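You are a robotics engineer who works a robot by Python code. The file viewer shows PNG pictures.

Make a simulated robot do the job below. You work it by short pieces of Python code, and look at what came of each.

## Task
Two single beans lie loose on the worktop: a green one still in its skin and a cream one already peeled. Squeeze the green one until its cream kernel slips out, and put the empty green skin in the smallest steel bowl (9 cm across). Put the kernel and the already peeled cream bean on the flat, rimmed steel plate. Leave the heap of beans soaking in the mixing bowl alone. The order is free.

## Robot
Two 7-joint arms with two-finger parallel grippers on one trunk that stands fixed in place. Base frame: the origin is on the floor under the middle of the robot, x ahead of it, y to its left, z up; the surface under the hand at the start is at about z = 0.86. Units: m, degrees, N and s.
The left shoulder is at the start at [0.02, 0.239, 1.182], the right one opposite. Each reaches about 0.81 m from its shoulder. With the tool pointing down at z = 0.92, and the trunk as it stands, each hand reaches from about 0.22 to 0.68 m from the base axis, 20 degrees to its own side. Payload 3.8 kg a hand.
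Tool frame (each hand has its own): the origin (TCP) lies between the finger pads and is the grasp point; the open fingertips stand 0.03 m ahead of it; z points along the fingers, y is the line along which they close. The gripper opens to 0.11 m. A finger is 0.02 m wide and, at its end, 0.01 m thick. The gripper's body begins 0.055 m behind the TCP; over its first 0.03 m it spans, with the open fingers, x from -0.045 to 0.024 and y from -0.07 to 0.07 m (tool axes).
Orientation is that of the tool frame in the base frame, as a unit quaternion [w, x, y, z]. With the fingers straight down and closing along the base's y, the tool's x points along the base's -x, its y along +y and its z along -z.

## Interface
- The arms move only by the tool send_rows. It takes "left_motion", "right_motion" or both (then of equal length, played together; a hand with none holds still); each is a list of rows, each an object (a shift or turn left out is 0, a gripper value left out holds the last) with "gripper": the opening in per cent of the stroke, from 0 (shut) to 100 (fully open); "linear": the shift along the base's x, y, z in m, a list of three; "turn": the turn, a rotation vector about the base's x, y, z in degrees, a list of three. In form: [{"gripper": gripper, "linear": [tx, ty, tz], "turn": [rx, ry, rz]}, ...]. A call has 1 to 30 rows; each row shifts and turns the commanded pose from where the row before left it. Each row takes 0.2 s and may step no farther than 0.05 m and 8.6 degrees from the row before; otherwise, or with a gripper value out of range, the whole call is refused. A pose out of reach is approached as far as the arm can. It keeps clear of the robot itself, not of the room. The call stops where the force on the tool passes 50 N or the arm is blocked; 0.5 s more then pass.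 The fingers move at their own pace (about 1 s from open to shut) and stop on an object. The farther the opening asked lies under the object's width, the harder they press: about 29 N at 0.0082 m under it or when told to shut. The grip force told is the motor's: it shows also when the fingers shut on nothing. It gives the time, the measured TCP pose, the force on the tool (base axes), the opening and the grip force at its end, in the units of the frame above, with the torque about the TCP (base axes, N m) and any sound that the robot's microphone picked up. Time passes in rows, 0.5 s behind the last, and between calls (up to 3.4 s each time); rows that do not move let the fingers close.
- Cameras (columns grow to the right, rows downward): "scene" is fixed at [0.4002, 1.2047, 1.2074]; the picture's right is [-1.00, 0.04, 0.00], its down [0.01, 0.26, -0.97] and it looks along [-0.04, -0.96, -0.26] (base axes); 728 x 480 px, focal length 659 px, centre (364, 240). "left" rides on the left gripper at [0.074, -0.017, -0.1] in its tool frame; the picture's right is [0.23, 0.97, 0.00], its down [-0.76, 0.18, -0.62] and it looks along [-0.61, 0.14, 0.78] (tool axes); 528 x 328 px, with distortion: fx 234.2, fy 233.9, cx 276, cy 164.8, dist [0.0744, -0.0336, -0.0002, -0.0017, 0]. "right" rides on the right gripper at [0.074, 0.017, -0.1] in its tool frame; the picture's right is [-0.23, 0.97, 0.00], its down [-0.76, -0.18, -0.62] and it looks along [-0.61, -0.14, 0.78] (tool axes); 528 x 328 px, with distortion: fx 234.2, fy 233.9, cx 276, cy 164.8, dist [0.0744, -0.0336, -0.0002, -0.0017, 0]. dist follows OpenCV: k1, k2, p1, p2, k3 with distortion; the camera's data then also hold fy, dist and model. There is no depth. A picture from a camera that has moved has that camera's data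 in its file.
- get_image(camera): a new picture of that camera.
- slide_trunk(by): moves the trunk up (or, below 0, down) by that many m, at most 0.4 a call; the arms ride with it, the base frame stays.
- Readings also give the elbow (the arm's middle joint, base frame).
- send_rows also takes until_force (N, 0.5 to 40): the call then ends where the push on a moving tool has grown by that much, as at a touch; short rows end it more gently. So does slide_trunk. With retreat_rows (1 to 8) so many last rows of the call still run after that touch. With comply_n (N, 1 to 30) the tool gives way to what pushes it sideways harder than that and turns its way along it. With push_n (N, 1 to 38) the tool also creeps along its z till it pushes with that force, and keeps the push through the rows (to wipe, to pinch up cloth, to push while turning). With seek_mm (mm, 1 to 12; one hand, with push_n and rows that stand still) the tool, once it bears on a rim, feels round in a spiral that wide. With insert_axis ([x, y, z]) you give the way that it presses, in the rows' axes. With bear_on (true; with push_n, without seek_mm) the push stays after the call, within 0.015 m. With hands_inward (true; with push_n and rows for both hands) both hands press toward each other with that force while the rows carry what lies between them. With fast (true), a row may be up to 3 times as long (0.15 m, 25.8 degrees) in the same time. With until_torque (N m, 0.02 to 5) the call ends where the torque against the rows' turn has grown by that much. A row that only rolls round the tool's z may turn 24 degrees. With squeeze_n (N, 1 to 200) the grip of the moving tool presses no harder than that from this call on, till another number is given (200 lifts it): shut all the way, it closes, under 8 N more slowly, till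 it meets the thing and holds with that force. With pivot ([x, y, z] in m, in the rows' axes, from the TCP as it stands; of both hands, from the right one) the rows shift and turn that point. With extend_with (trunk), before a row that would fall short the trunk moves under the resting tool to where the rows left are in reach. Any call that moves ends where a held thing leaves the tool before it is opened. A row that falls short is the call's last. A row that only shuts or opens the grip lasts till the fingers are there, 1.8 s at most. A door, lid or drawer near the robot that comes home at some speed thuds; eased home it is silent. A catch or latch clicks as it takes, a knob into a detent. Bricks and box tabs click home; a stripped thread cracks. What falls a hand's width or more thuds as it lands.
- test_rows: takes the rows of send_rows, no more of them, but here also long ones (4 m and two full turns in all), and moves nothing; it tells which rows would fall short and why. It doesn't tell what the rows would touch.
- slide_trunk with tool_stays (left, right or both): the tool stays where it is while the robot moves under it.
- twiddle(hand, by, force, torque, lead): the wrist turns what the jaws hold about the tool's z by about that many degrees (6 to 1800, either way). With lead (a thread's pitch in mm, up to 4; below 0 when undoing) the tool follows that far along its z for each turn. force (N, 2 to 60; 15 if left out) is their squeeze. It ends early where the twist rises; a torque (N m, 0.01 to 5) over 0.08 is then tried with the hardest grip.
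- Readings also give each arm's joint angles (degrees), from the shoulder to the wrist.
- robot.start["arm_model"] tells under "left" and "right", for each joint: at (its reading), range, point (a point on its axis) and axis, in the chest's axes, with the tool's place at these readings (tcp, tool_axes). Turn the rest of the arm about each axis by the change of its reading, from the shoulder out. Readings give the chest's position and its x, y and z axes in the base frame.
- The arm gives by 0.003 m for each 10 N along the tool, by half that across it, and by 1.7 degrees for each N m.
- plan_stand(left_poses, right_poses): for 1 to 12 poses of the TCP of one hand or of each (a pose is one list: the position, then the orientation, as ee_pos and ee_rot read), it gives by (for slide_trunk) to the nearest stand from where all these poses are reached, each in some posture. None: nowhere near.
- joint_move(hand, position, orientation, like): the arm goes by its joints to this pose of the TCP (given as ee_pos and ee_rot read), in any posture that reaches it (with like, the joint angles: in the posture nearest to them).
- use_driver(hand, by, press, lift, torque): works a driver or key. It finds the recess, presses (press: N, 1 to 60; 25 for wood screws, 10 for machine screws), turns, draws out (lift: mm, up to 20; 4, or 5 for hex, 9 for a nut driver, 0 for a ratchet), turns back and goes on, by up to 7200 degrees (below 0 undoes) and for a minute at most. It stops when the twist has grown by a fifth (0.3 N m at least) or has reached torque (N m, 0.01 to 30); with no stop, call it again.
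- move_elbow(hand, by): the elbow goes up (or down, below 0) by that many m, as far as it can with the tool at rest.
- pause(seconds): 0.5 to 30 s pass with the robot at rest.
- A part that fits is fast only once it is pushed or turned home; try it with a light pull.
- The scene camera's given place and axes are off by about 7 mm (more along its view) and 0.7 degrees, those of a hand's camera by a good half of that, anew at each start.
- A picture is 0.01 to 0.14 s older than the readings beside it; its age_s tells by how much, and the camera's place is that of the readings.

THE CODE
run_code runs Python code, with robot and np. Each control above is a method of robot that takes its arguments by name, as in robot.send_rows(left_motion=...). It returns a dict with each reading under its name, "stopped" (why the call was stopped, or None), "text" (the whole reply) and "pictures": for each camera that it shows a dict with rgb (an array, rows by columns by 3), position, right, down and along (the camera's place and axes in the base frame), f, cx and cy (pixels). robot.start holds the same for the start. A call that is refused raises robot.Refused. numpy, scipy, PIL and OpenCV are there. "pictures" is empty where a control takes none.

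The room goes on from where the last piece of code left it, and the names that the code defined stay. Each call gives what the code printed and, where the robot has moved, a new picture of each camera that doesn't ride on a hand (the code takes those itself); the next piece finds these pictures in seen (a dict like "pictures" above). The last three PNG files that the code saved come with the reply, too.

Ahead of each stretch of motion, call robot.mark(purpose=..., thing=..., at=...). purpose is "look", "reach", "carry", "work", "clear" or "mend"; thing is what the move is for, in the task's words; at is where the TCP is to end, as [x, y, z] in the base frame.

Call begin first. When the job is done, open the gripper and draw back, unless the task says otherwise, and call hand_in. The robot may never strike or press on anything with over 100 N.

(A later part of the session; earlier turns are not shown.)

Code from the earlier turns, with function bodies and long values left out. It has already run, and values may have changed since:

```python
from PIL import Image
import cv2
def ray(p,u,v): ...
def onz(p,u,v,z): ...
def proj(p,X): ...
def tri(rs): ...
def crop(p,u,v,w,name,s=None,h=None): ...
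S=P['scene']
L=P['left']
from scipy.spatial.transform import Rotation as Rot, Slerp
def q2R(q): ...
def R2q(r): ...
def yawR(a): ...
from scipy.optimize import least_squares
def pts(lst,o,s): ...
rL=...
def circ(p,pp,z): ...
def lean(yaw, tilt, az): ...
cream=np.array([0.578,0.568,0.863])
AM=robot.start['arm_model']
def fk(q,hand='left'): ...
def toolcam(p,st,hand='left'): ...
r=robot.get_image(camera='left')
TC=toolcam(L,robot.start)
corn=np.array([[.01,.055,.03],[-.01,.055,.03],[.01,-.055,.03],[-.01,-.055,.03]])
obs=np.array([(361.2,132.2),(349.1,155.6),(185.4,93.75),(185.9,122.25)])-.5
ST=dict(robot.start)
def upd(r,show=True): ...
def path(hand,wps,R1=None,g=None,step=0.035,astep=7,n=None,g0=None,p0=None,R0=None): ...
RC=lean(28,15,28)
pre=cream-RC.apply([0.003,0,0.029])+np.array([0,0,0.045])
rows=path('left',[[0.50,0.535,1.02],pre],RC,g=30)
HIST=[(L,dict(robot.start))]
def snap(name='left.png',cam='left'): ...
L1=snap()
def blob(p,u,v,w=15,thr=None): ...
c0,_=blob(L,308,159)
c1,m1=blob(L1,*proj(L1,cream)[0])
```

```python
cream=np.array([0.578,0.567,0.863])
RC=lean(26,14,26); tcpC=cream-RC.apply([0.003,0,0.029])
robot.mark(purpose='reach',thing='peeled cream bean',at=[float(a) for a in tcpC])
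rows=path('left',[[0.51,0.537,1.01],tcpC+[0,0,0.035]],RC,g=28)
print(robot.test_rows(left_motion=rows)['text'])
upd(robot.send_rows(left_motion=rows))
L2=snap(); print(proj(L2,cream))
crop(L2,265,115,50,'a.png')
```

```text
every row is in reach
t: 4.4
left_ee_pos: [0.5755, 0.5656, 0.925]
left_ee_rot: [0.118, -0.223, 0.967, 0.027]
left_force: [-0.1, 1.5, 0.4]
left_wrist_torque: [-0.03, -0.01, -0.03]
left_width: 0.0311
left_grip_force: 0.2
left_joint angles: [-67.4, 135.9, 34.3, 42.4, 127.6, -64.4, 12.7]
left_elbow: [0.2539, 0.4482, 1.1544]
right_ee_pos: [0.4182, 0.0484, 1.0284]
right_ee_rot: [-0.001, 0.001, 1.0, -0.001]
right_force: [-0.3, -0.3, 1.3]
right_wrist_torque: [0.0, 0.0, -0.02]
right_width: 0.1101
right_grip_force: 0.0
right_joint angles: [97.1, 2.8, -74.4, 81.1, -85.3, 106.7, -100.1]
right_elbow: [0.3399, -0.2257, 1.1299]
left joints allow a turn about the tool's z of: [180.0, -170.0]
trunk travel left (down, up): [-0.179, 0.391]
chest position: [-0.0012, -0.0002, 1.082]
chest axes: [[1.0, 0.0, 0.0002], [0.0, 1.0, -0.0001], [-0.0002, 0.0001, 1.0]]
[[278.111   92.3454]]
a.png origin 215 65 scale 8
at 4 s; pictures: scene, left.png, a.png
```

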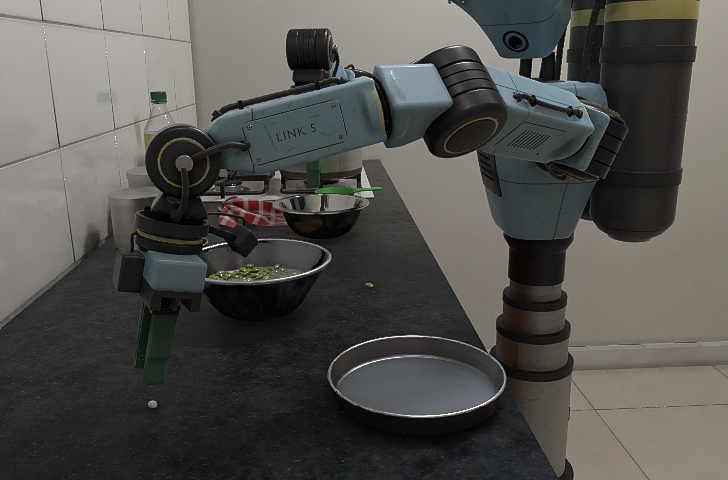

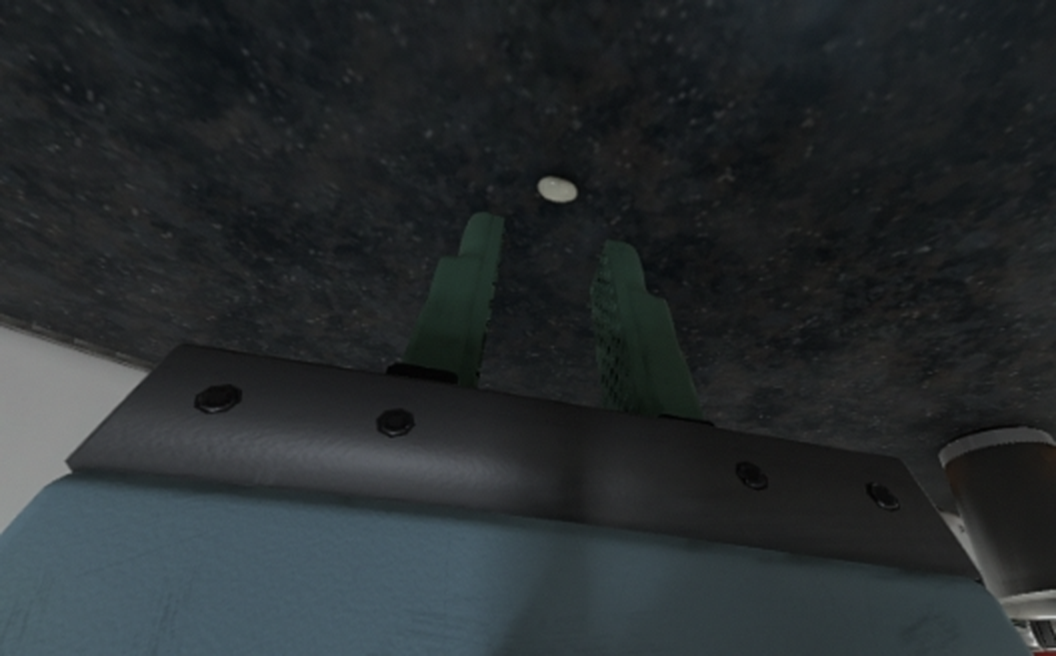

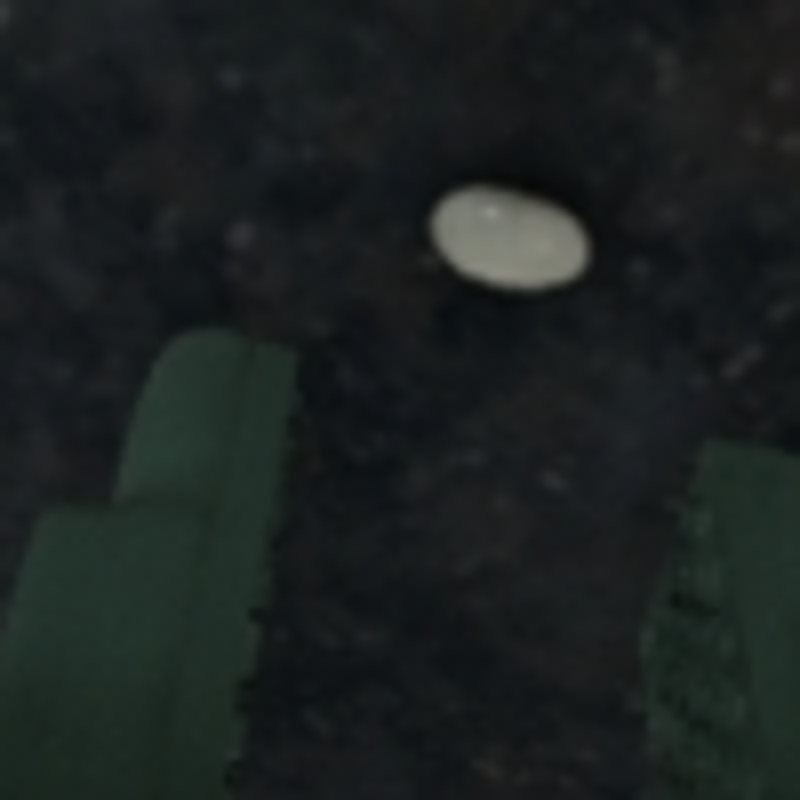

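```python
for p,s in HIST:
    t_=toolcam(p,s);print(t_['position'],t_['along'],t_['right'])
c2,m2=blob(L2,278,94,20);print(c2)
print(tri([ray(L,*c0),ray(L1,*c1),ray(L2,*c2)]))
TC=toolcam(L,robot.start)
TC['position']=np.mean([toolcam(p,s)['position'] for p,s in HIST],0)
for k in('right','down','along'): TC[k]=np.mean([toolcam(p,s)[k] for p,s in HIST],0)
def adj(p,a):
    M=np.stack([p['right'],p['down'],p['along']],1); d=dict(p)
    d['position']=p['position']+M@a[:3]; M2=M@Rot.from_rotvec(a[3:6]).as_matrix()
    d['right'],d['down'],d['along']=M2.T; return d
corn=np.array([[.01,.0551,.03],[-.01,.0551,.03],[.01,-.0551,.03],[-.01,-.0551,.03],[.01,-.0155,.03],[.01,.0155,.03],[-.01,.0155,.03]])
obs=np.array([(361.2,132.2),(349.1,155.6),(185.4,93.75),(185.9,122.25),(215+298/8,65+349/8),(215+706/8,65+440/8),(215+641/8,65+640/8)])-.5
def res(x):
    a=x[:6];X=x[6:9]
    r=[(proj(adj(TC,a),corn)-obs).ravel()/0.6,a[:3]/0.004,a[3:6]/0.007]
    for p,c in((L,c0),(L1,c1),(L2,c2)): r.append((proj(adj(p,a),X)[0]-c)/0.5)
    return np.concatenate(r)
f=least_squares(res,np.r_[np.zeros(6),cream],x_scale=0.001);print(f.x,f.fun.round(1));print(np.sqrt(np.diag(np.linalg.inv(f.jac.T@f.jac))))
A=f.x[:6]
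Xs=np.array([onz(adj(L2,A),u,v,f.x[8]) for u,v in m2])[:,:2];w,V=np.linalg.eigh(np.cov(Xs.T));print(4*np.sqrt(w),np.degrees(np.arctan2(V[1,1],V[0,1])))
crop(seen['scene'],152,380,40,'a.png')
```

```text
[ 0.0723 -0.0167 -0.0983] [-0.6078  0.1392  0.7818] [0.2264 0.9741 0.0025]
[ 0.0728 -0.0175 -0.1004] [-0.6079  0.1404  0.7815] [0.2253 0.9744 0.0001]
[ 0.0732 -0.0157 -0.1002] [-0.6061  0.1422  0.7827] [ 0.228   0.9737 -0.0004]
[278.0235  94.5941]
(array([0.5815, 0.5689, 0.8584]), [np.float64(0.0007897832622800723), np.float64(0.000688928979528162), np.float64(0.0010912256831784625)])
[ 0.0008  0.001  -0.0028 -0.0038  0.0003 -0.0033  0.5784  0.5682  0.8653] [ 0.9 -0.7 -0.8  0.8 -0.1 -1.1 -0.1  1.9  2.5 -0.1 -0.7 -1.1 -1.9  0.5
  0.2  0.2 -0.7 -0.5  0.  -0.5 -0.1 -0.   0.4  0.1 -0.1 -0.1]
[0.0005 0.0006 0.0005 0.0038 0.0029 0.0031 0.0033 0.0023 0.0056]
[0.0091 0.0142] 112.90805538469044
a.png origin 112 340 scale 10
at 4 s; pictures: a.png
```

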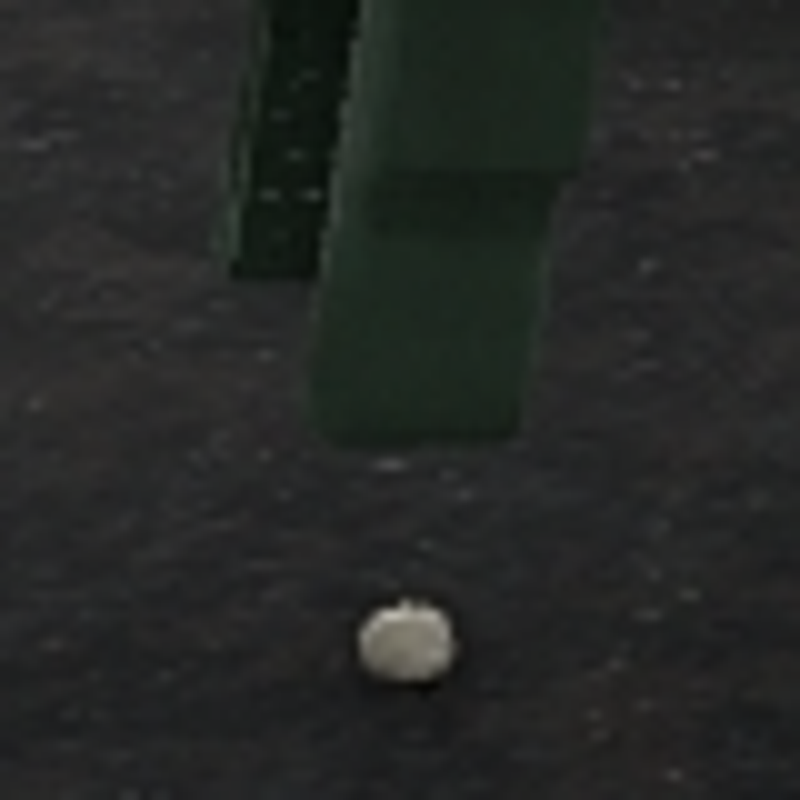

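```python
def T2B(x,s=None,hand='left'):
    s=s or ST; return q2R(s[hand+'_ee_rot']).apply(x)+np.array(s[hand+'_ee_pos'])
def B2T(x,s=None,hand='left'):
    s=s or ST; return q2R(s[hand+'_ee_rot']).inv().apply(np.array(x)-np.array(s[hand+'_ee_pos']))
S2=seen['scene']
pp=proj(S2,T2B(np.array([[-.01,-.0155,.03],[-.01,.0155,.03],[.01,.0155,.03],[-.01,.024,.029],[.01,.024,.029]])));print((pp+.5-[112,340])*10)
off=np.array([134.5,367.4])-pp[0];print(off)
cs,_=blob(S2,152,404,10);print(cs)
X,e=tri([ray(adj(L2,A),*c2),ray(S2,*(cs-off))]);print(X,e,B2T(X))
print('green',onz(S2,*(np.array([369,284.7])-off),X[2]))
q=ST['left_joint angles'];print(fk(q)[0]+ST['chest position'])
```

```text
[[392.1999 263.5028]
 [453.7833 383.1499]
 [650.638  384.1862]
 [473.1917 408.2841]
 [671.9091 408.9509]]
[-16.22     1.5497]
[152.8485 402.7273]
[0.5792 0.5693 0.8625] [np.float64(0.0006952684064461957), np.float64(0.0006952684064458975)] [0.0102 0.0017 0.0618]
green [0.3225 0.1963 0.8625]
[0.5739 0.5654 0.9251]
at 4 s; pictures: none, as the robot has not moved
```

```python
cream=X.copy()
RC=lean(25,14,25); tcpC=cream-RC.apply([0.0045,0,0.0285]);print(tcpC)
robot.mark(purpose='reach',thing='peeled cream bean',at=[float(a) for a in tcpC])
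rows=path('left',[[tcpC[0],tcpC[1],0.896]],RC,g=24,n=6)+[{'linear':[0,0,-0.001]}]*9
print(robot.test_rows(left_motion=rows)['text'])
upd(robot.send_rows(left_motion=rows,until_force=3))
L3=snap(); crop(L3,275,125,40,'a.png')
c3,m3=blob(L3,275,122,20);print(c3,B2T(onz(adj(L3,A),*c3,0.8625)))
```

```text
[0.5769 0.5682 0.8913]
every row is in reach
t: 8.1
left_ee_pos: [0.5748, 0.5678, 0.8911]
left_ee_rot: [0.122, -0.215, 0.969, 0.025]
left_force: [0.0, -1.0, 0.0]
left_wrist_torque: [-0.02, -0.02, -0.03]
left_width: 0.0261
left_grip_force: 0.0
left_joint angles: [-66.2, 145.4, 2.6, 43.3, 163.2, -53.4, 0.2]
left_elbow: [0.2778, 0.4196, 1.161]
right_ee_pos: [0.4184, 0.0483, 1.0283]
right_ee_rot: [-0.001, 0.001, 1.0, -0.001]
right_force: [0.5, 0.3, -0.5]
right_wrist_torque: [-0.02, -0.02, -0.03]
right_width: 0.1101
right_grip_force: 0.2
right_joint angles: [97.1, 2.8, -74.4, 81.0, -85.2, 106.8, -100.1]
right_elbow: [0.3399, -0.2257, 1.1299]
left joints allow a turn about the tool's z of: [170.0, -170.0]
trunk travel left (down, up): [-0.179, 0.391]
chest position: [0.0005, -0.0009, 1.0823]
chest axes: [[1.0, 0.0, 0.0], [0.0, 1.0, 0.0], [0.0, 0.0, 1.0]]
stopped in row 15 (left hand): the force on the tool changed by as much as was asked; the commanded pose now lies on the row's line, as far along as the tool got
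a.png origin 235 85 scale 10
[273.1685 125.8539] [ 0.003  -0.0021  0.0288]
at 8 s; pictures: scene, left.png, a.png
```

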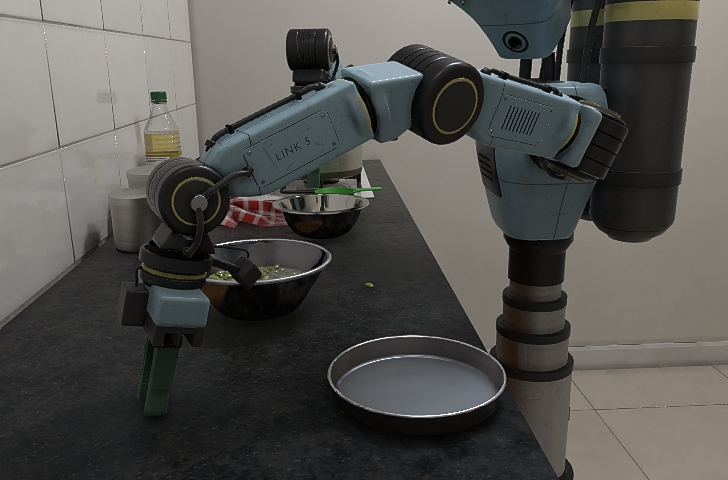

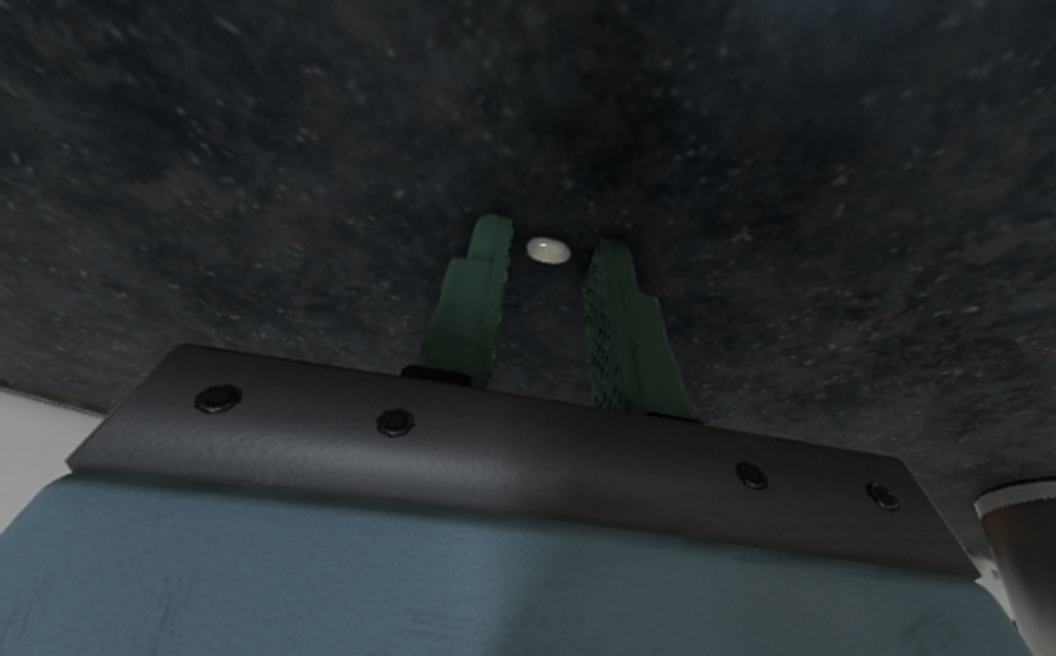

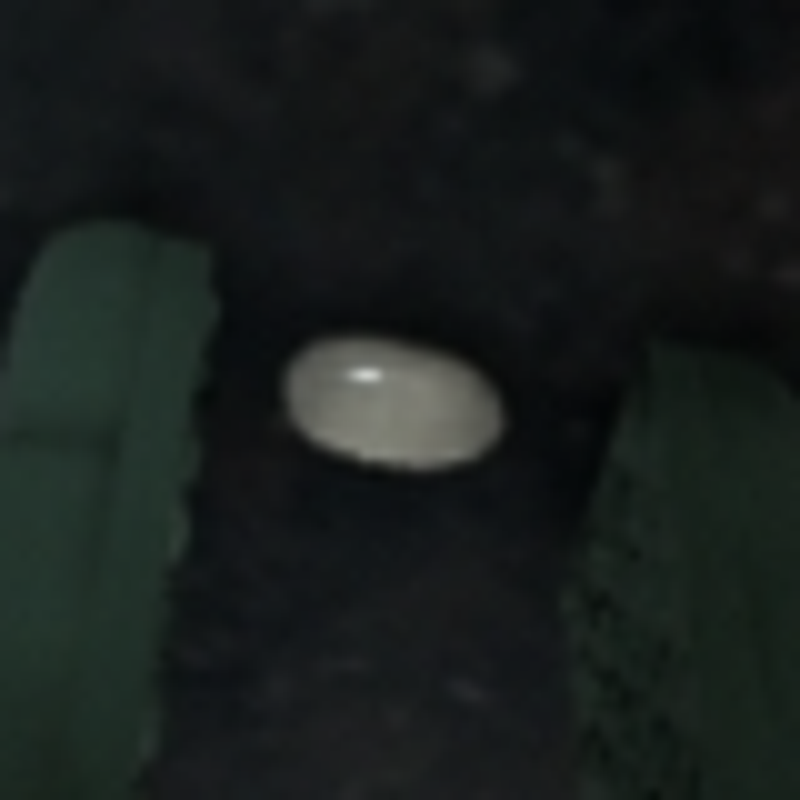

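```python
robot.mark(purpose='reach',thing='peeled cream bean',at=list(ST['left_ee_pos']))
upd(robot.send_rows(left_motion=[{'gripper':0}],squeeze_n=3))
L4=snap(); crop(L4,275,125,40,'a.png')
```

```text
t: 9.9
left_ee_pos: [0.5748, 0.5679, 0.8912]
left_ee_rot: [0.122, -0.215, 0.969, 0.025]
left_force: [-0.2, 1.0, 0.3]
left_mean force: [-0.11, 0.09, -0.03]
left_wrist_torque: [0.0, 0.0, 0.01]
left_width: 0.0138
left_grip_force: 3.6
left_joint angles: [-66.2, 145.4, 2.6, 43.3, 163.2, -53.4, 0.2]
left_elbow: [0.2754, 0.4198, 1.1611]
right_ee_pos: [0.4183, 0.0483, 1.0283]
right_ee_rot: [-0.001, 0.001, 1.0, -0.001]
right_force: [-0.2, 0.6, 0.2]
right_mean force: [0.1, 0.04, 0.2]
right_wrist_torque: [-0.02, -0.02, 0.0]
right_width: 0.1101
right_grip_force: 0.1
right_joint angles: [97.1, 2.8, -74.4, 81.0, -85.2, 106.8, -100.1]
right_elbow: [0.3399, -0.2257, 1.1299]
left joints allow a turn about the tool's z of: [170.0, -170.0]
trunk travel left (down, up): [-0.179, 0.391]
chest position: [0.0005, -0.0009, 1.0823]
chest axes: [[1.0, 0.0, 0.0], [0.0, 1.0, 0.0], [0.0, 0.0, 1.0]]
a.png origin 235 85 scale 10
at 10 s; pictures: scene, left.png, a.png
```

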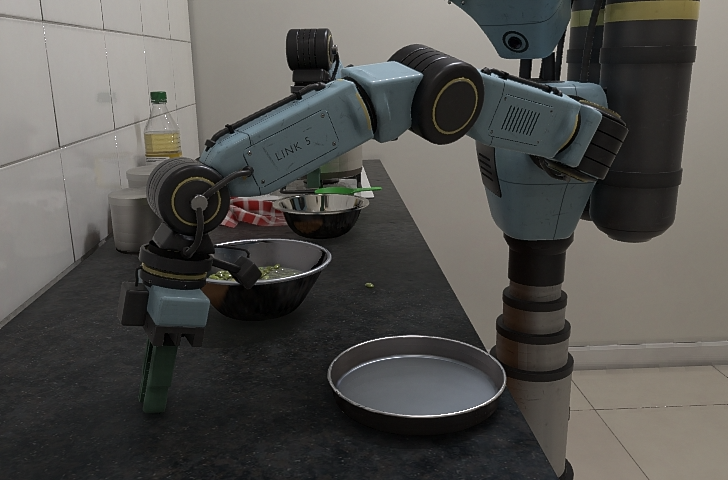

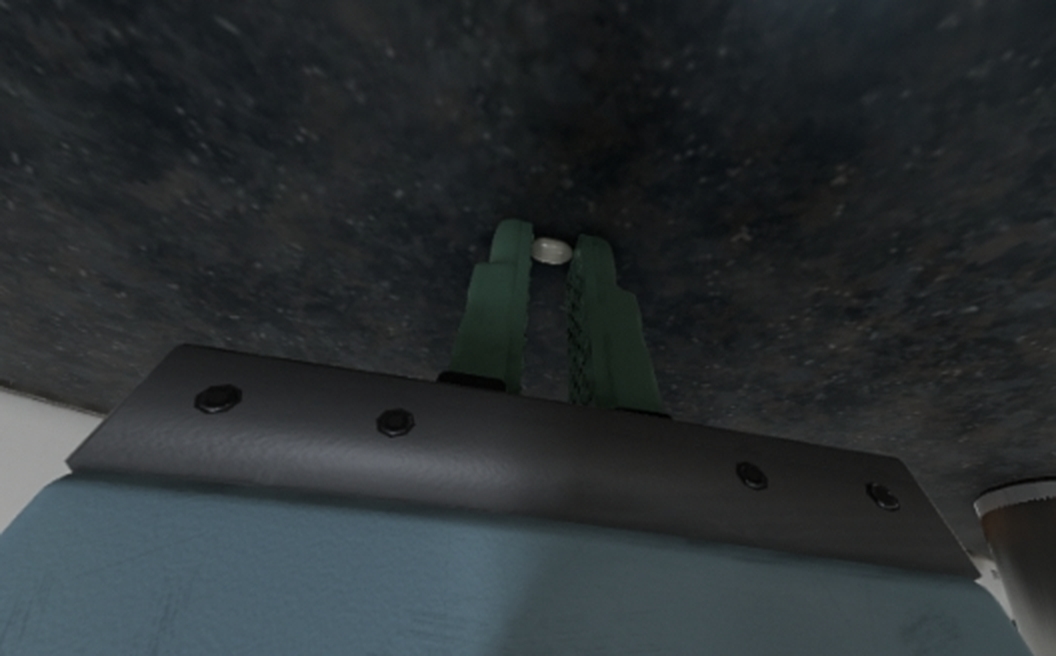

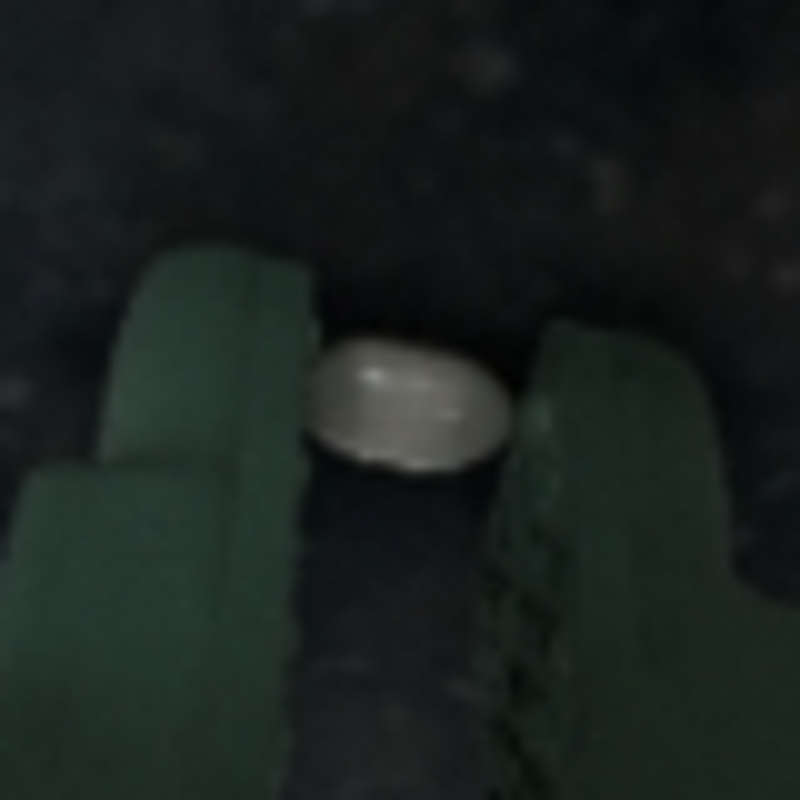

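```python
h=lambda l:[(x/2-.5,y/2-.5) for x,y in l]
pl0=h([(597,20),(606,85),(640,135),(705,157),(770,138),(840,75),(880,5)]);pl1=h([(610,50),(618,125),(660,187),(740,210),(830,188),(920,120),(993,10)])
mb0=h([(152,150),(180,88),(250,65),(350,98),(425,170),(452,250),(425,310),(360,330),(180,240)]);mb1=h([(25,205),(55,135),(150,108),(260,133),(400,245),(427,320),(60,300)])
for z in (0.88,0.885,0.89,0.895): print(z,circ(adj(L,A),pl0,z),circ(adj(L1,A),pl1,z))
for z in (0.93,0.94,0.95): print(z,circ(adj(L,A),mb0,z),circ(adj(L1,A),mb1,z))
print(circ(adj(L,A),rL,0.897))
p=np.array(ST['left_ee_pos'])
RP=yawR(15)
rows=path('left',[p+[-0.008,-0.002,0.025],[0.49,0.57,0.95],[0.39,0.572,0.952],[0.345,0.575,0.93],[0.34,0.575,0.908]],RP,n=16)
print(robot.test_rows(left_motion=rows)['text']);print(np.cumsum([r['linear'] for r in rows],0)+p)
```

```text
0.88 (array([0.3089, 0.5599, 0.0916]), np.float64(0.0007609389615526618)) (array([0.3089, 0.5598, 0.0932]), np.float64(0.0010524298561192856))
0.885 (array([0.3088, 0.5583, 0.0904]), np.float64(0.0007509263030511567)) (array([0.3088, 0.5575, 0.0915]), np.float64(0.0010338087012200642))
0.89 (array([0.3087, 0.5566, 0.0892]), np.float64(0.0007409136445496288)) (array([0.3086, 0.5553, 0.0899]), np.float64(0.0010151875463208716))
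0.895 (array([0.3086, 0.555 , 0.088 ]), np.float64(0.000730900986048091)) (array([0.3085, 0.5531, 0.0882]), np.float64(0.0009965663914216364))
0.93 (array([0.5023, 0.2958, 0.1031]), np.float64(0.001393406779993913)) (array([0.5021, 0.2947, 0.1041]), np.float64(0.0005187977517886948))
0.94 (array([0.4962, 0.3   , 0.1   ]), np.float64(0.0013511808570628031)) (array([0.4935, 0.3007, 0.0997]), np.float64(0.0004964924894363715))
0.95 (array([0.4901, 0.3042, 0.0969]), np.float64(0.001308954934131703)) (array([0.4848, 0.3066, 0.0952]), np.float64(0.0004741872270840674))
(array([0.6561, 0.0763, 0.046 ]), np.float64(0.0005637271882444231))
every row is in reach
[[0.5725 0.5668 0.9022]
 [0.5681 0.5659 0.914 ]
 [0.5602 0.5661 0.9235]
 [0.546  0.5669 0.9332]
 [0.5263 0.5681 0.9421]
 [0.5037 0.5694 0.9484]
 [0.4817 0.5702 0.9503]
 [0.4591 0.5707 0.951 ]
 [0.4359 0.571  0.9516]
 [0.4134 0.5714 0.9519]
 [0.3928 0.5719 0.952 ]
 [0.3727 0.573  0.9487]
 [0.3549 0.5744 0.9399]
 [0.3452 0.575  0.9303]
 [0.3413 0.575  0.9193]
 [0.34   0.575  0.908 ]]
at 10 s; pictures: scene
```

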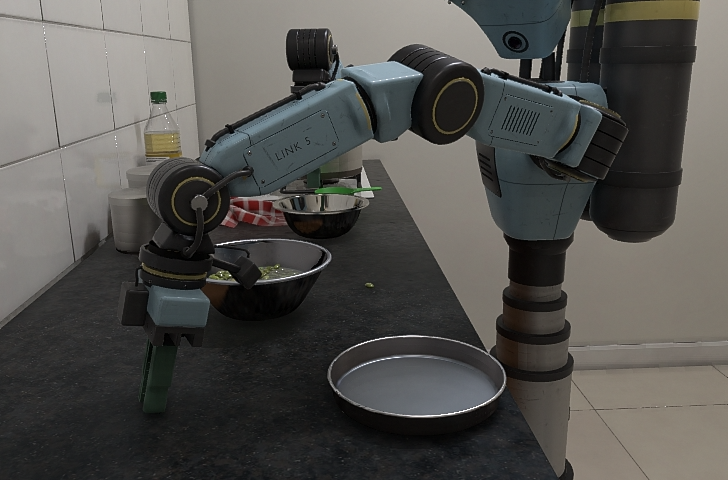

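```python
robot.mark(purpose='carry',thing='peeled cream bean',at=[0.335,0.585,0.895])
rows=path('left',[p+[-0.008,-0.002,0.025],[0.49,0.573,0.95],[0.39,0.58,0.952],[0.342,0.585,0.93],[0.335,0.585,0.902]],RP,n=16)
upd(robot.send_rows(left_motion=rows))
L5=snap(); crop(L5,275,125,40,'a.png'); crop(robot.get_image(camera='scene')['pictures']['scene'],385,380,50,'b.png')
```

```text
t: 13.5
left_ee_pos: [0.3359, 0.5849, 0.9015]
left_ee_rot: [-0.003, -0.129, 0.992, 0.001]
left_force: [-0.7, -0.1, 0.3]
left_wrist_torque: [0.02, 0.0, 0.04]
left_width: 0.0138
left_grip_force: 3.6
left_joint angles: [-8.2, 115.7, -17.8, 93.1, 116.8, -64.7, 9.6]
left_elbow: [0.0651, 0.5322, 1.2085]
right_ee_pos: [0.4183, 0.0483, 1.0283]
right_ee_rot: [-0.001, 0.001, 1.0, -0.001]
right_force: [-0.1, -0.8, 0.3]
right_wrist_torque: [-0.02, 0.01, 0.02]
right_width: 0.1101
right_grip_force: 0.0
right_joint angles: [97.1, 2.8, -74.4, 81.0, -85.2, 106.8, -100.1]
right_elbow: [0.3399, -0.2257, 1.1299]
left joints allow a turn about the tool's z of: [180.0, -190.0]
trunk travel left (down, up): [-0.179, 0.391]
chest position: [0.0005, -0.0009, 1.0824]
chest axes: [[1.0, 0.0, 0.0], [0.0, 1.0, 0.0], [0.0, 0.0, 1.0]]
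a.png origin 235 85 scale 10
b.png origin 335 330 scale 8
at 14 s; pictures: scene, left.png, a.png, b.png
```

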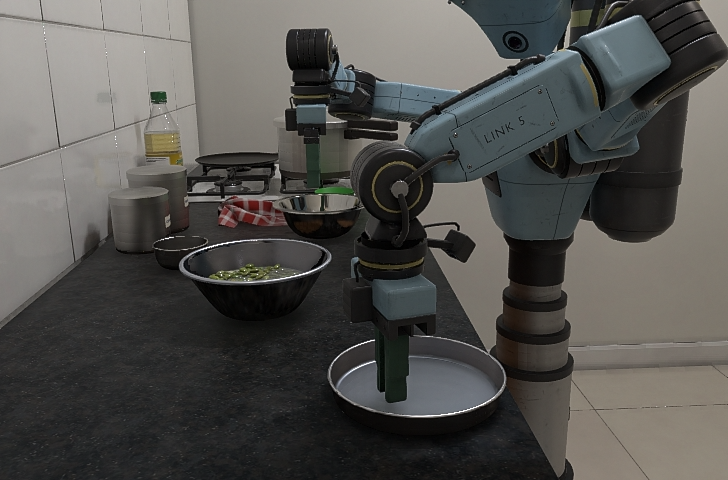

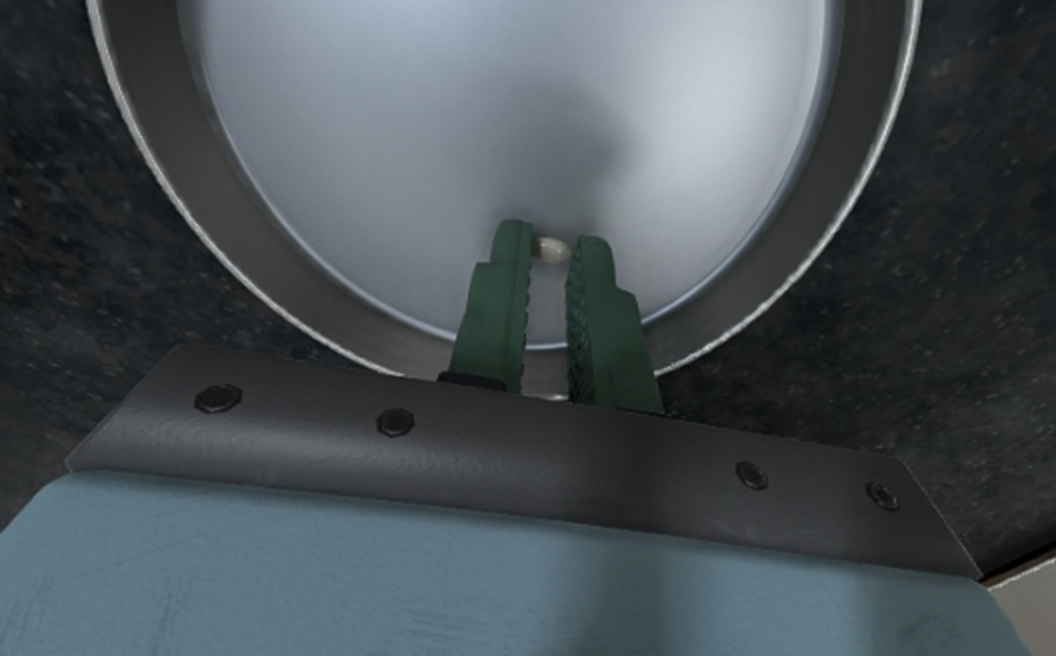

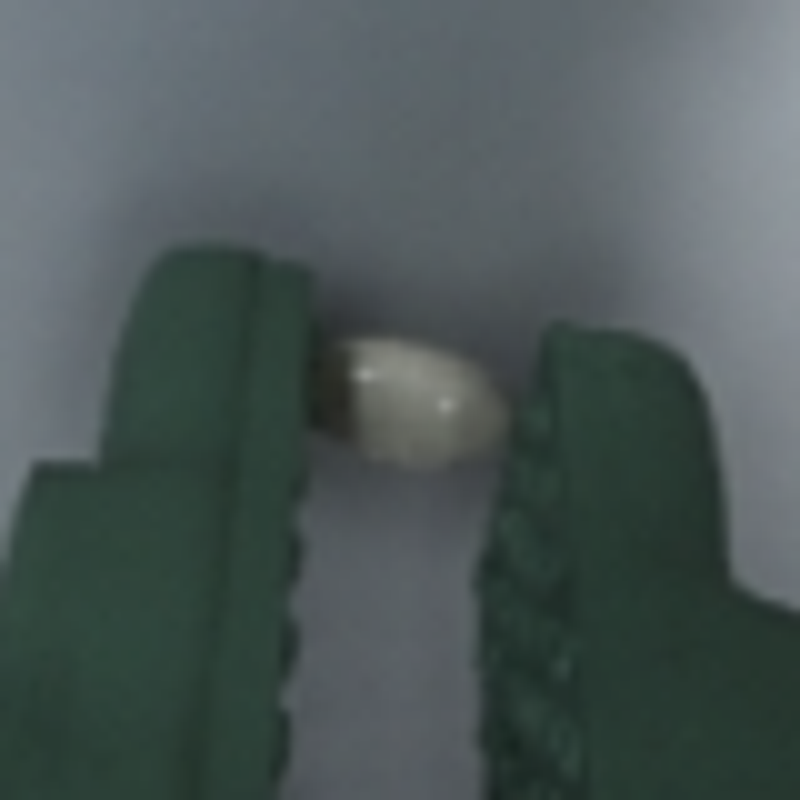

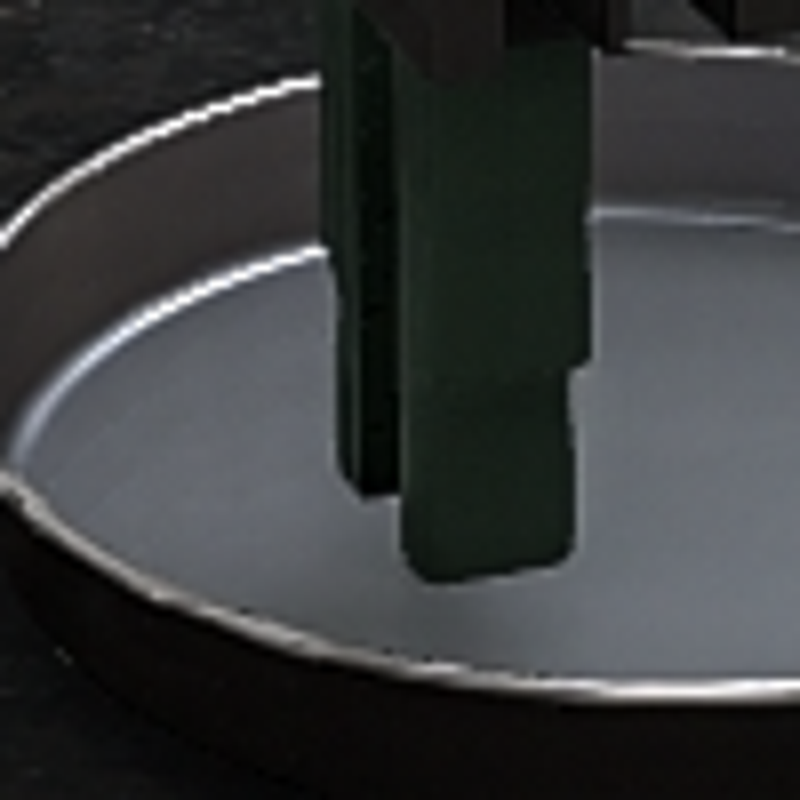

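```python
upd(robot.send_rows(left_motion=[{'linear':[0,0,-0.002]}]*2+[{'linear':[0,0,-0.001]}]*4,until_force=2))
robot.mark(purpose='clear',thing='peeled cream bean',at=list(ST['left_ee_pos']))
r=upd(robot.send_rows(left_motion=[{'gripper':24}]),False);print(r['left_width'],r['left_ee_pos'],r['stopped'])
L6=snap(); crop(L6,275,125,40,'a.png')
green=np.array([0.324,0.197,0.863])
RG=yawR(-38); p=np.array(ST['left_ee_pos'])
rowsL=path('left',[p+[0,-0.004,0.035],[0.33,0.50,0.965],[0.322,0.30,0.965],[0.324,0.21,0.945],[0.324,0.197,0.925]],RG,n=17)
rowsR=path('right',[[0.36,-0.17,1.06]],n=17)
print(robot.test_rows(left_motion=rowsL,right_motion=rowsR)['text'])
```

```text
t: 15.0
left_ee_pos: [0.337, 0.5841, 0.8947]
left_ee_rot: [-0.002, -0.13, 0.992, 0.001]
left_force: [-0.4, 0.5, 0.0]
left_wrist_torque: [0.0, 0.0, 0.01]
left_width: 0.0138
left_grip_force: 3.7
left_joint angles: [-9.0, 115.1, -17.6, 93.1, 116.2, -64.0, 9.9]
left_elbow: [0.0674, 0.5336, 1.2067]
right_ee_pos: [0.4184, 0.0483, 1.0283]
right_ee_rot: [-0.001, 0.001, 1.0, -0.001]
right_force: [0.1, -0.8, 0.6]
right_wrist_torque: [0.04, -0.02, 0.02]
right_width: 0.1101
right_grip_force: 0.1
right_joint angles: [97.1, 2.8, -74.4, 81.0, -85.2, 106.8, -100.1]
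right_elbow: [0.3399, -0.2257, 1.1299]
left joints allow a turn about the tool's z of: [180.0, -190.0]
trunk travel left (down, up): [-0.179, 0.391]
chest position: [0.0005, -0.0009, 1.0824]
chest axes: [[1.0, 0.0, 0.0], [0.0, 1.0, 0.0], [0.0, 0.0, 1.0]]
0.0267 [0.337, 0.5841, 0.8946] None
a.png origin 235 85 scale 10
every row is in reach
at 16 s; pictures: scene, left.png, a.png
```

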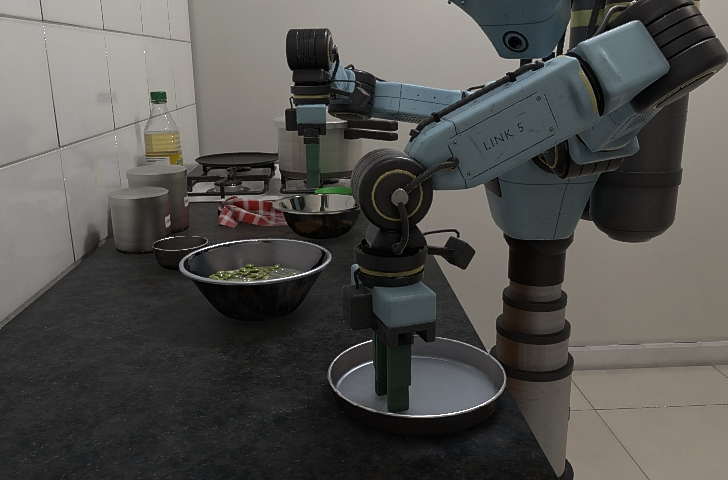

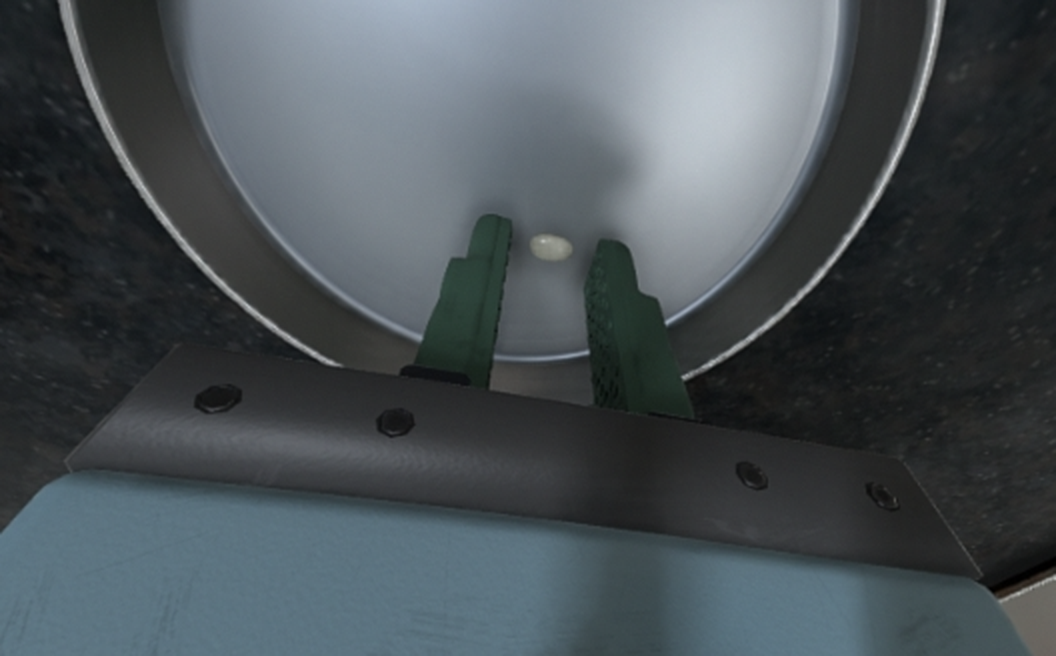

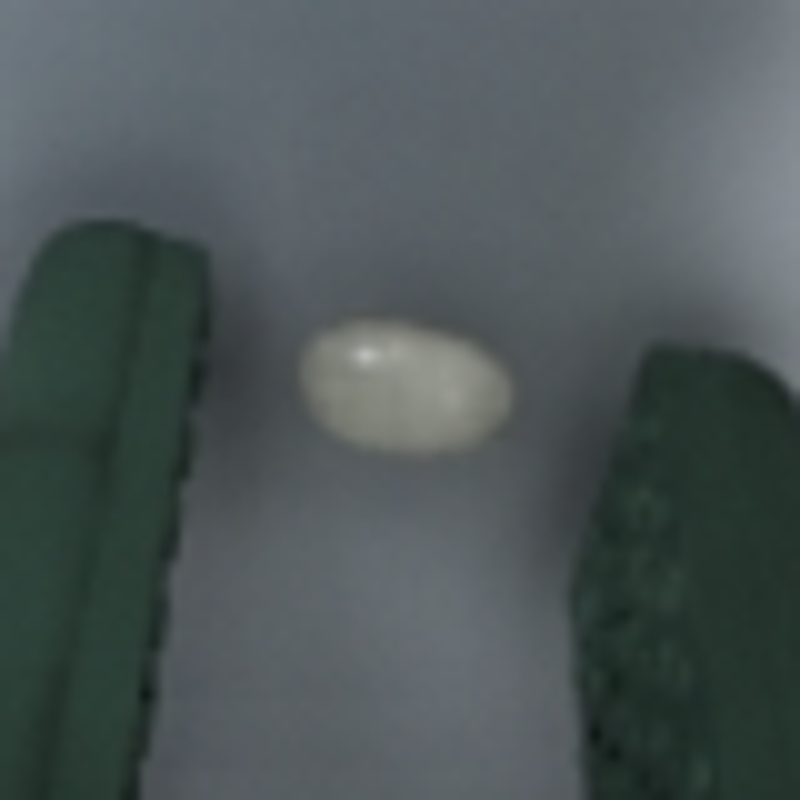

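```python
rowsR=path('right',[[0.39,-0.09,1.06]],n=17)
print(robot.test_rows(left_motion=rowsL,right_motion=rowsR)['text'])
robot.mark(purpose='reach',thing='green bean',at=[0.324,0.197,0.89])
upd(robot.send_rows(left_motion=rowsL,right_motion=rowsR))
L7=snap(); crop(L7,275,105,50,'a.png'); S7=robot.get_image(camera='scene')['pictures']['scene'];crop(S7,369,270,30,'b.png')
```

```text
every row is in reach
t: 19.4
left_ee_pos: [0.3256, 0.1976, 0.9241]
left_ee_rot: [-0.002, 0.326, 0.945, 0.002]
left_force: [0.7, 0.1, -1.2]
left_wrist_torque: [0.0, -0.02, 0.0]
left_width: 0.0267
left_grip_force: 0.0
left_joint angles: [-44.0, 138.5, 43.6, 131.4, 109.3, -61.2, 32.9]
left_elbow: [0.2134, 0.4376, 1.2507]
right_ee_pos: [0.3903, -0.0891, 1.0607]
right_ee_rot: [-0.001, 0.001, 1.0, -0.001]
right_force: [-0.3, 0.3, 0.3]
right_wrist_torque: [0.0, 0.0, 0.01]
right_width: 0.1101
right_grip_force: 0.1
right_joint angles: [109.6, 28.5, -83.9, 102.8, -69.4, 100.8, -102.8]
right_elbow: [0.301, -0.3699, 1.1843]
left joints allow a turn about the tool's z of: [210.0, -140.0]
right joints allow a turn about the tool's z of: [310.0, -70.0]
trunk travel left (down, up): [-0.179, 0.391]
chest position: [0.0005, -0.0008, 1.0818]
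chest axes: [[1.0, 0.0, 0.0], [0.0, 1.0, -0.0001], [0.0, 0.0001, 1.0]]
a.png origin 225 55 scale 8
b.png origin 339 240 scale 13
at 19 s; pictures: scene, left.png, a.png, b.png
```

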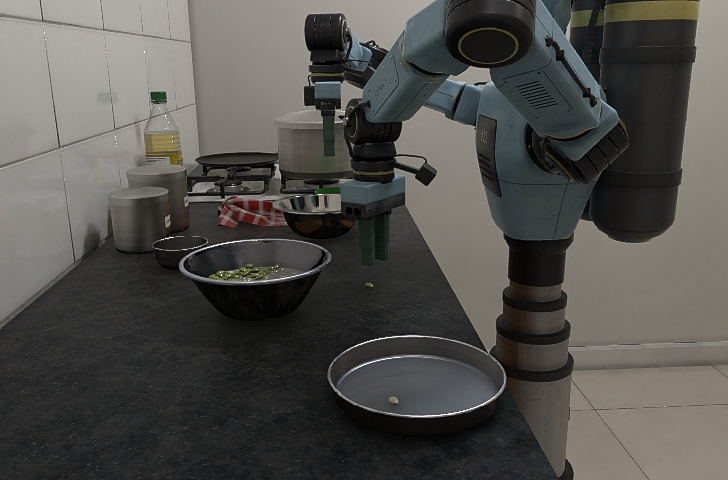

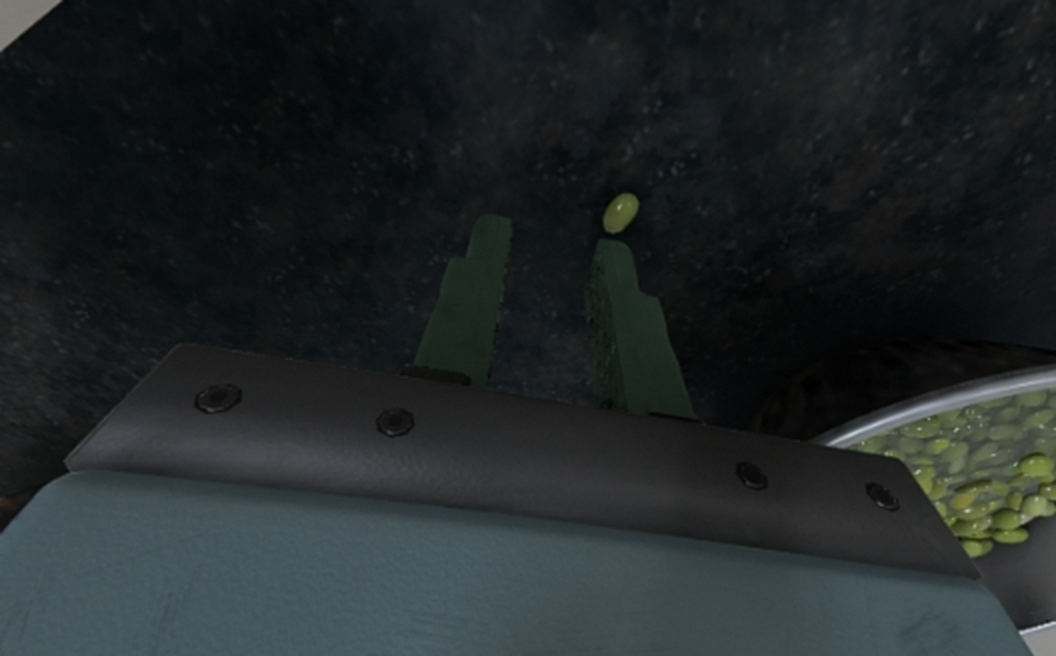

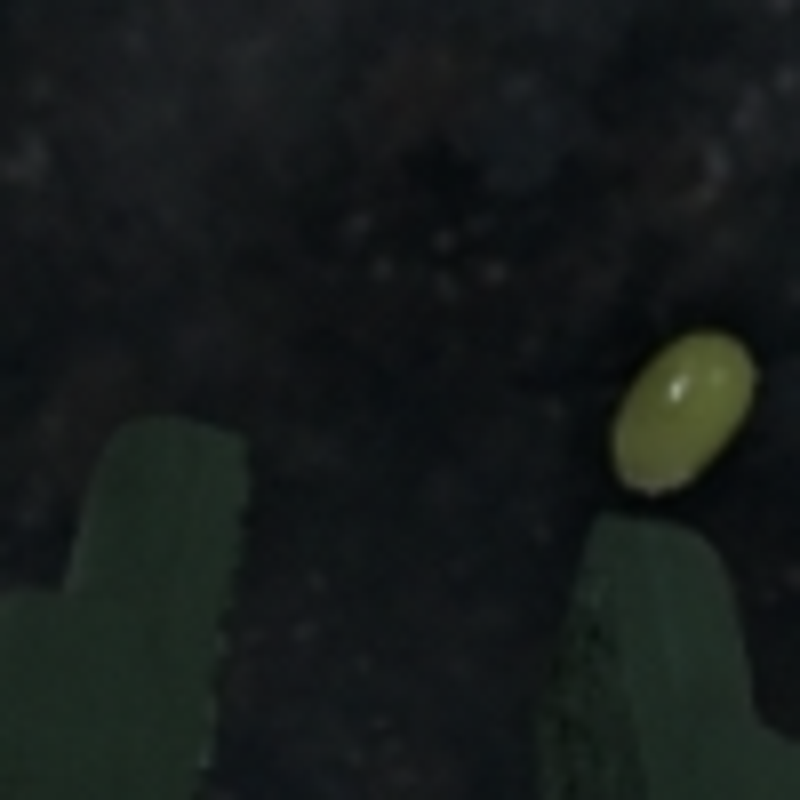

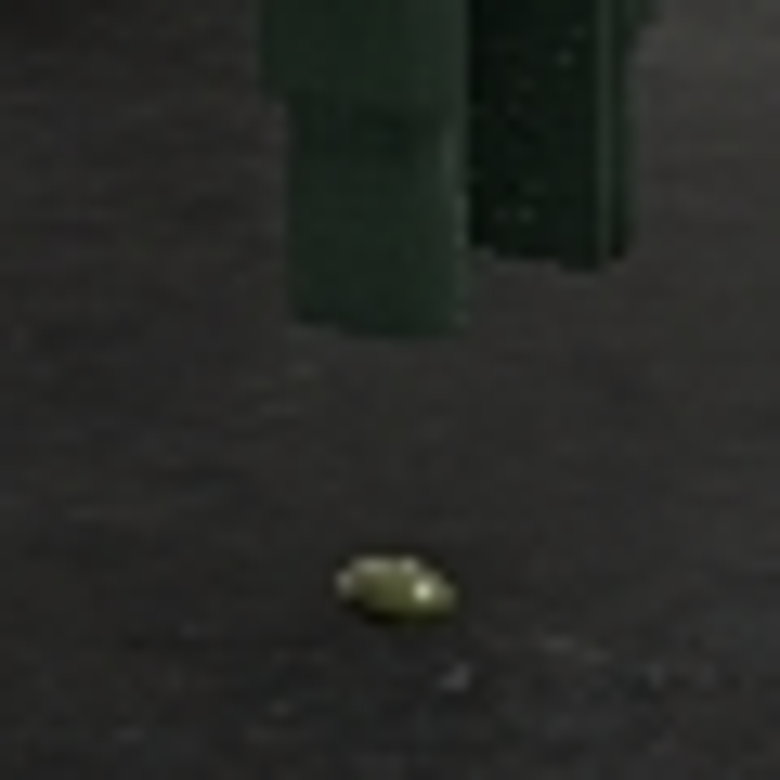

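```python
c7,m7=blob(L7,310,105,14,thr=50)
La=adj(L7,A)
green=onz(La,*c7,0.863);print(c7,len(m7),green,B2T(green))
Xs=np.array([onz(La,u,v,0.863) for u,v in m7])[:,:2];C=np.cov(Xs.T)
d=ray(La,*c7)[1];k=d[:2]/d[2];C2=C-np.outer(k,k)*0.0033**2/4
for C_ in (C,C2):
    w,V=np.linalg.eigh(C_);print(4*np.sqrt(w),np.degrees(np.arctan2(V[1,1],V[0,1])))
crop(L7,310,106,18,'a.png')
c4,_=blob(L4,275,125,14,thr=60);print('held centre px',c4, B2T(onz(adj(L4,A),*c4,0.8625),HIST[4][1]))
```

```text
[309.8829 105.9595] 222 [0.3358 0.2217 0.863 ] [0.0066 0.0251 0.0612]
[0.01   0.0165] 127.1914057267534
[0.0097 0.0163] 125.51604002163548
a.png origin 292 88 scale 22
held centre px [275.4847 125.5337] [ 0.0037 -0.0007  0.0287]
at 19 s; pictures: a.png
```

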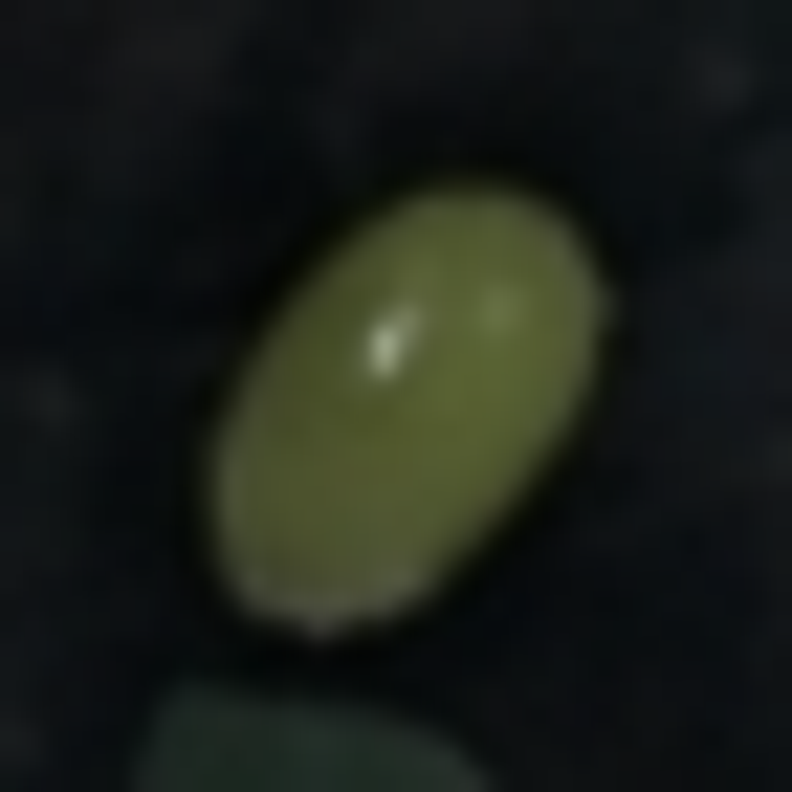

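```python
RG=yawR(-54); tg=green+RG.apply([0,0.0007,0])
robot.mark(purpose='reach',thing='green bean',at=[float(tg[0]),float(tg[1]),0.89])
rows=path('left',[[tg[0]-0.001,tg[1]-0.002,0.906],[tg[0],tg[1],0.894]],RG,n=7)+[{'linear':[0,0,-0.001]}]*8
print(robot.test_rows(left_motion=rows)['text'])
upd(robot.send_rows(left_motion=rows,until_force=3))
L8=snap(); crop(L8,275,125,40,'a.png')
c8,m8=blob(L8,275,128,16,thr=42);print(c8,B2T(onz(adj(L8,A),*c8,0.863)))
```

```text
every row is in reach
t: 23.2
left_ee_pos: [0.3331, 0.2218, 0.89]
left_ee_rot: [0.001, 0.452, 0.892, -0.001]
left_force: [-0.6, 0.0, 1.2]
left_wrist_torque: [0.0, 0.0, -0.03]
left_width: 0.0267
left_grip_force: 0.3
left_joint angles: [-48.1, 134.6, 40.1, 130.5, 102.5, -59.6, 15.3]
left_elbow: [0.2105, 0.4575, 1.2211]
right_ee_pos: [0.3902, -0.0889, 1.0608]
right_ee_rot: [-0.001, 0.001, 1.0, -0.001]
right_force: [-0.6, -1.4, 0.3]
right_wrist_torque: [-0.01, 0.0, -0.01]
right_width: 0.1101
right_grip_force: 0.0
right_joint angles: [109.6, 28.4, -83.9, 102.7, -69.4, 100.9, -102.8]
right_elbow: [0.3009, -0.3675, 1.1853]
left joints allow a turn about the tool's z of: [190.0, -160.0]
trunk travel left (down, up): [-0.178, 0.392]
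chest position: [0.0003, 0.0005, 1.0818]
chest axes: [[1.0, 0.0, 0.0001], [0.0, 1.0, 0.0], [-0.0001, 0.0, 1.0]]
stopped in row 15 (left hand): the force on the tool changed by as much as was asked; the commanded pose now lies on the row's line, as far along as the tool got
a.png origin 235 85 scale 10
[275.5887 132.1645] [-0.0003  0.0018  0.027 ]
at 23 s; pictures: scene, left.png, a.png
```

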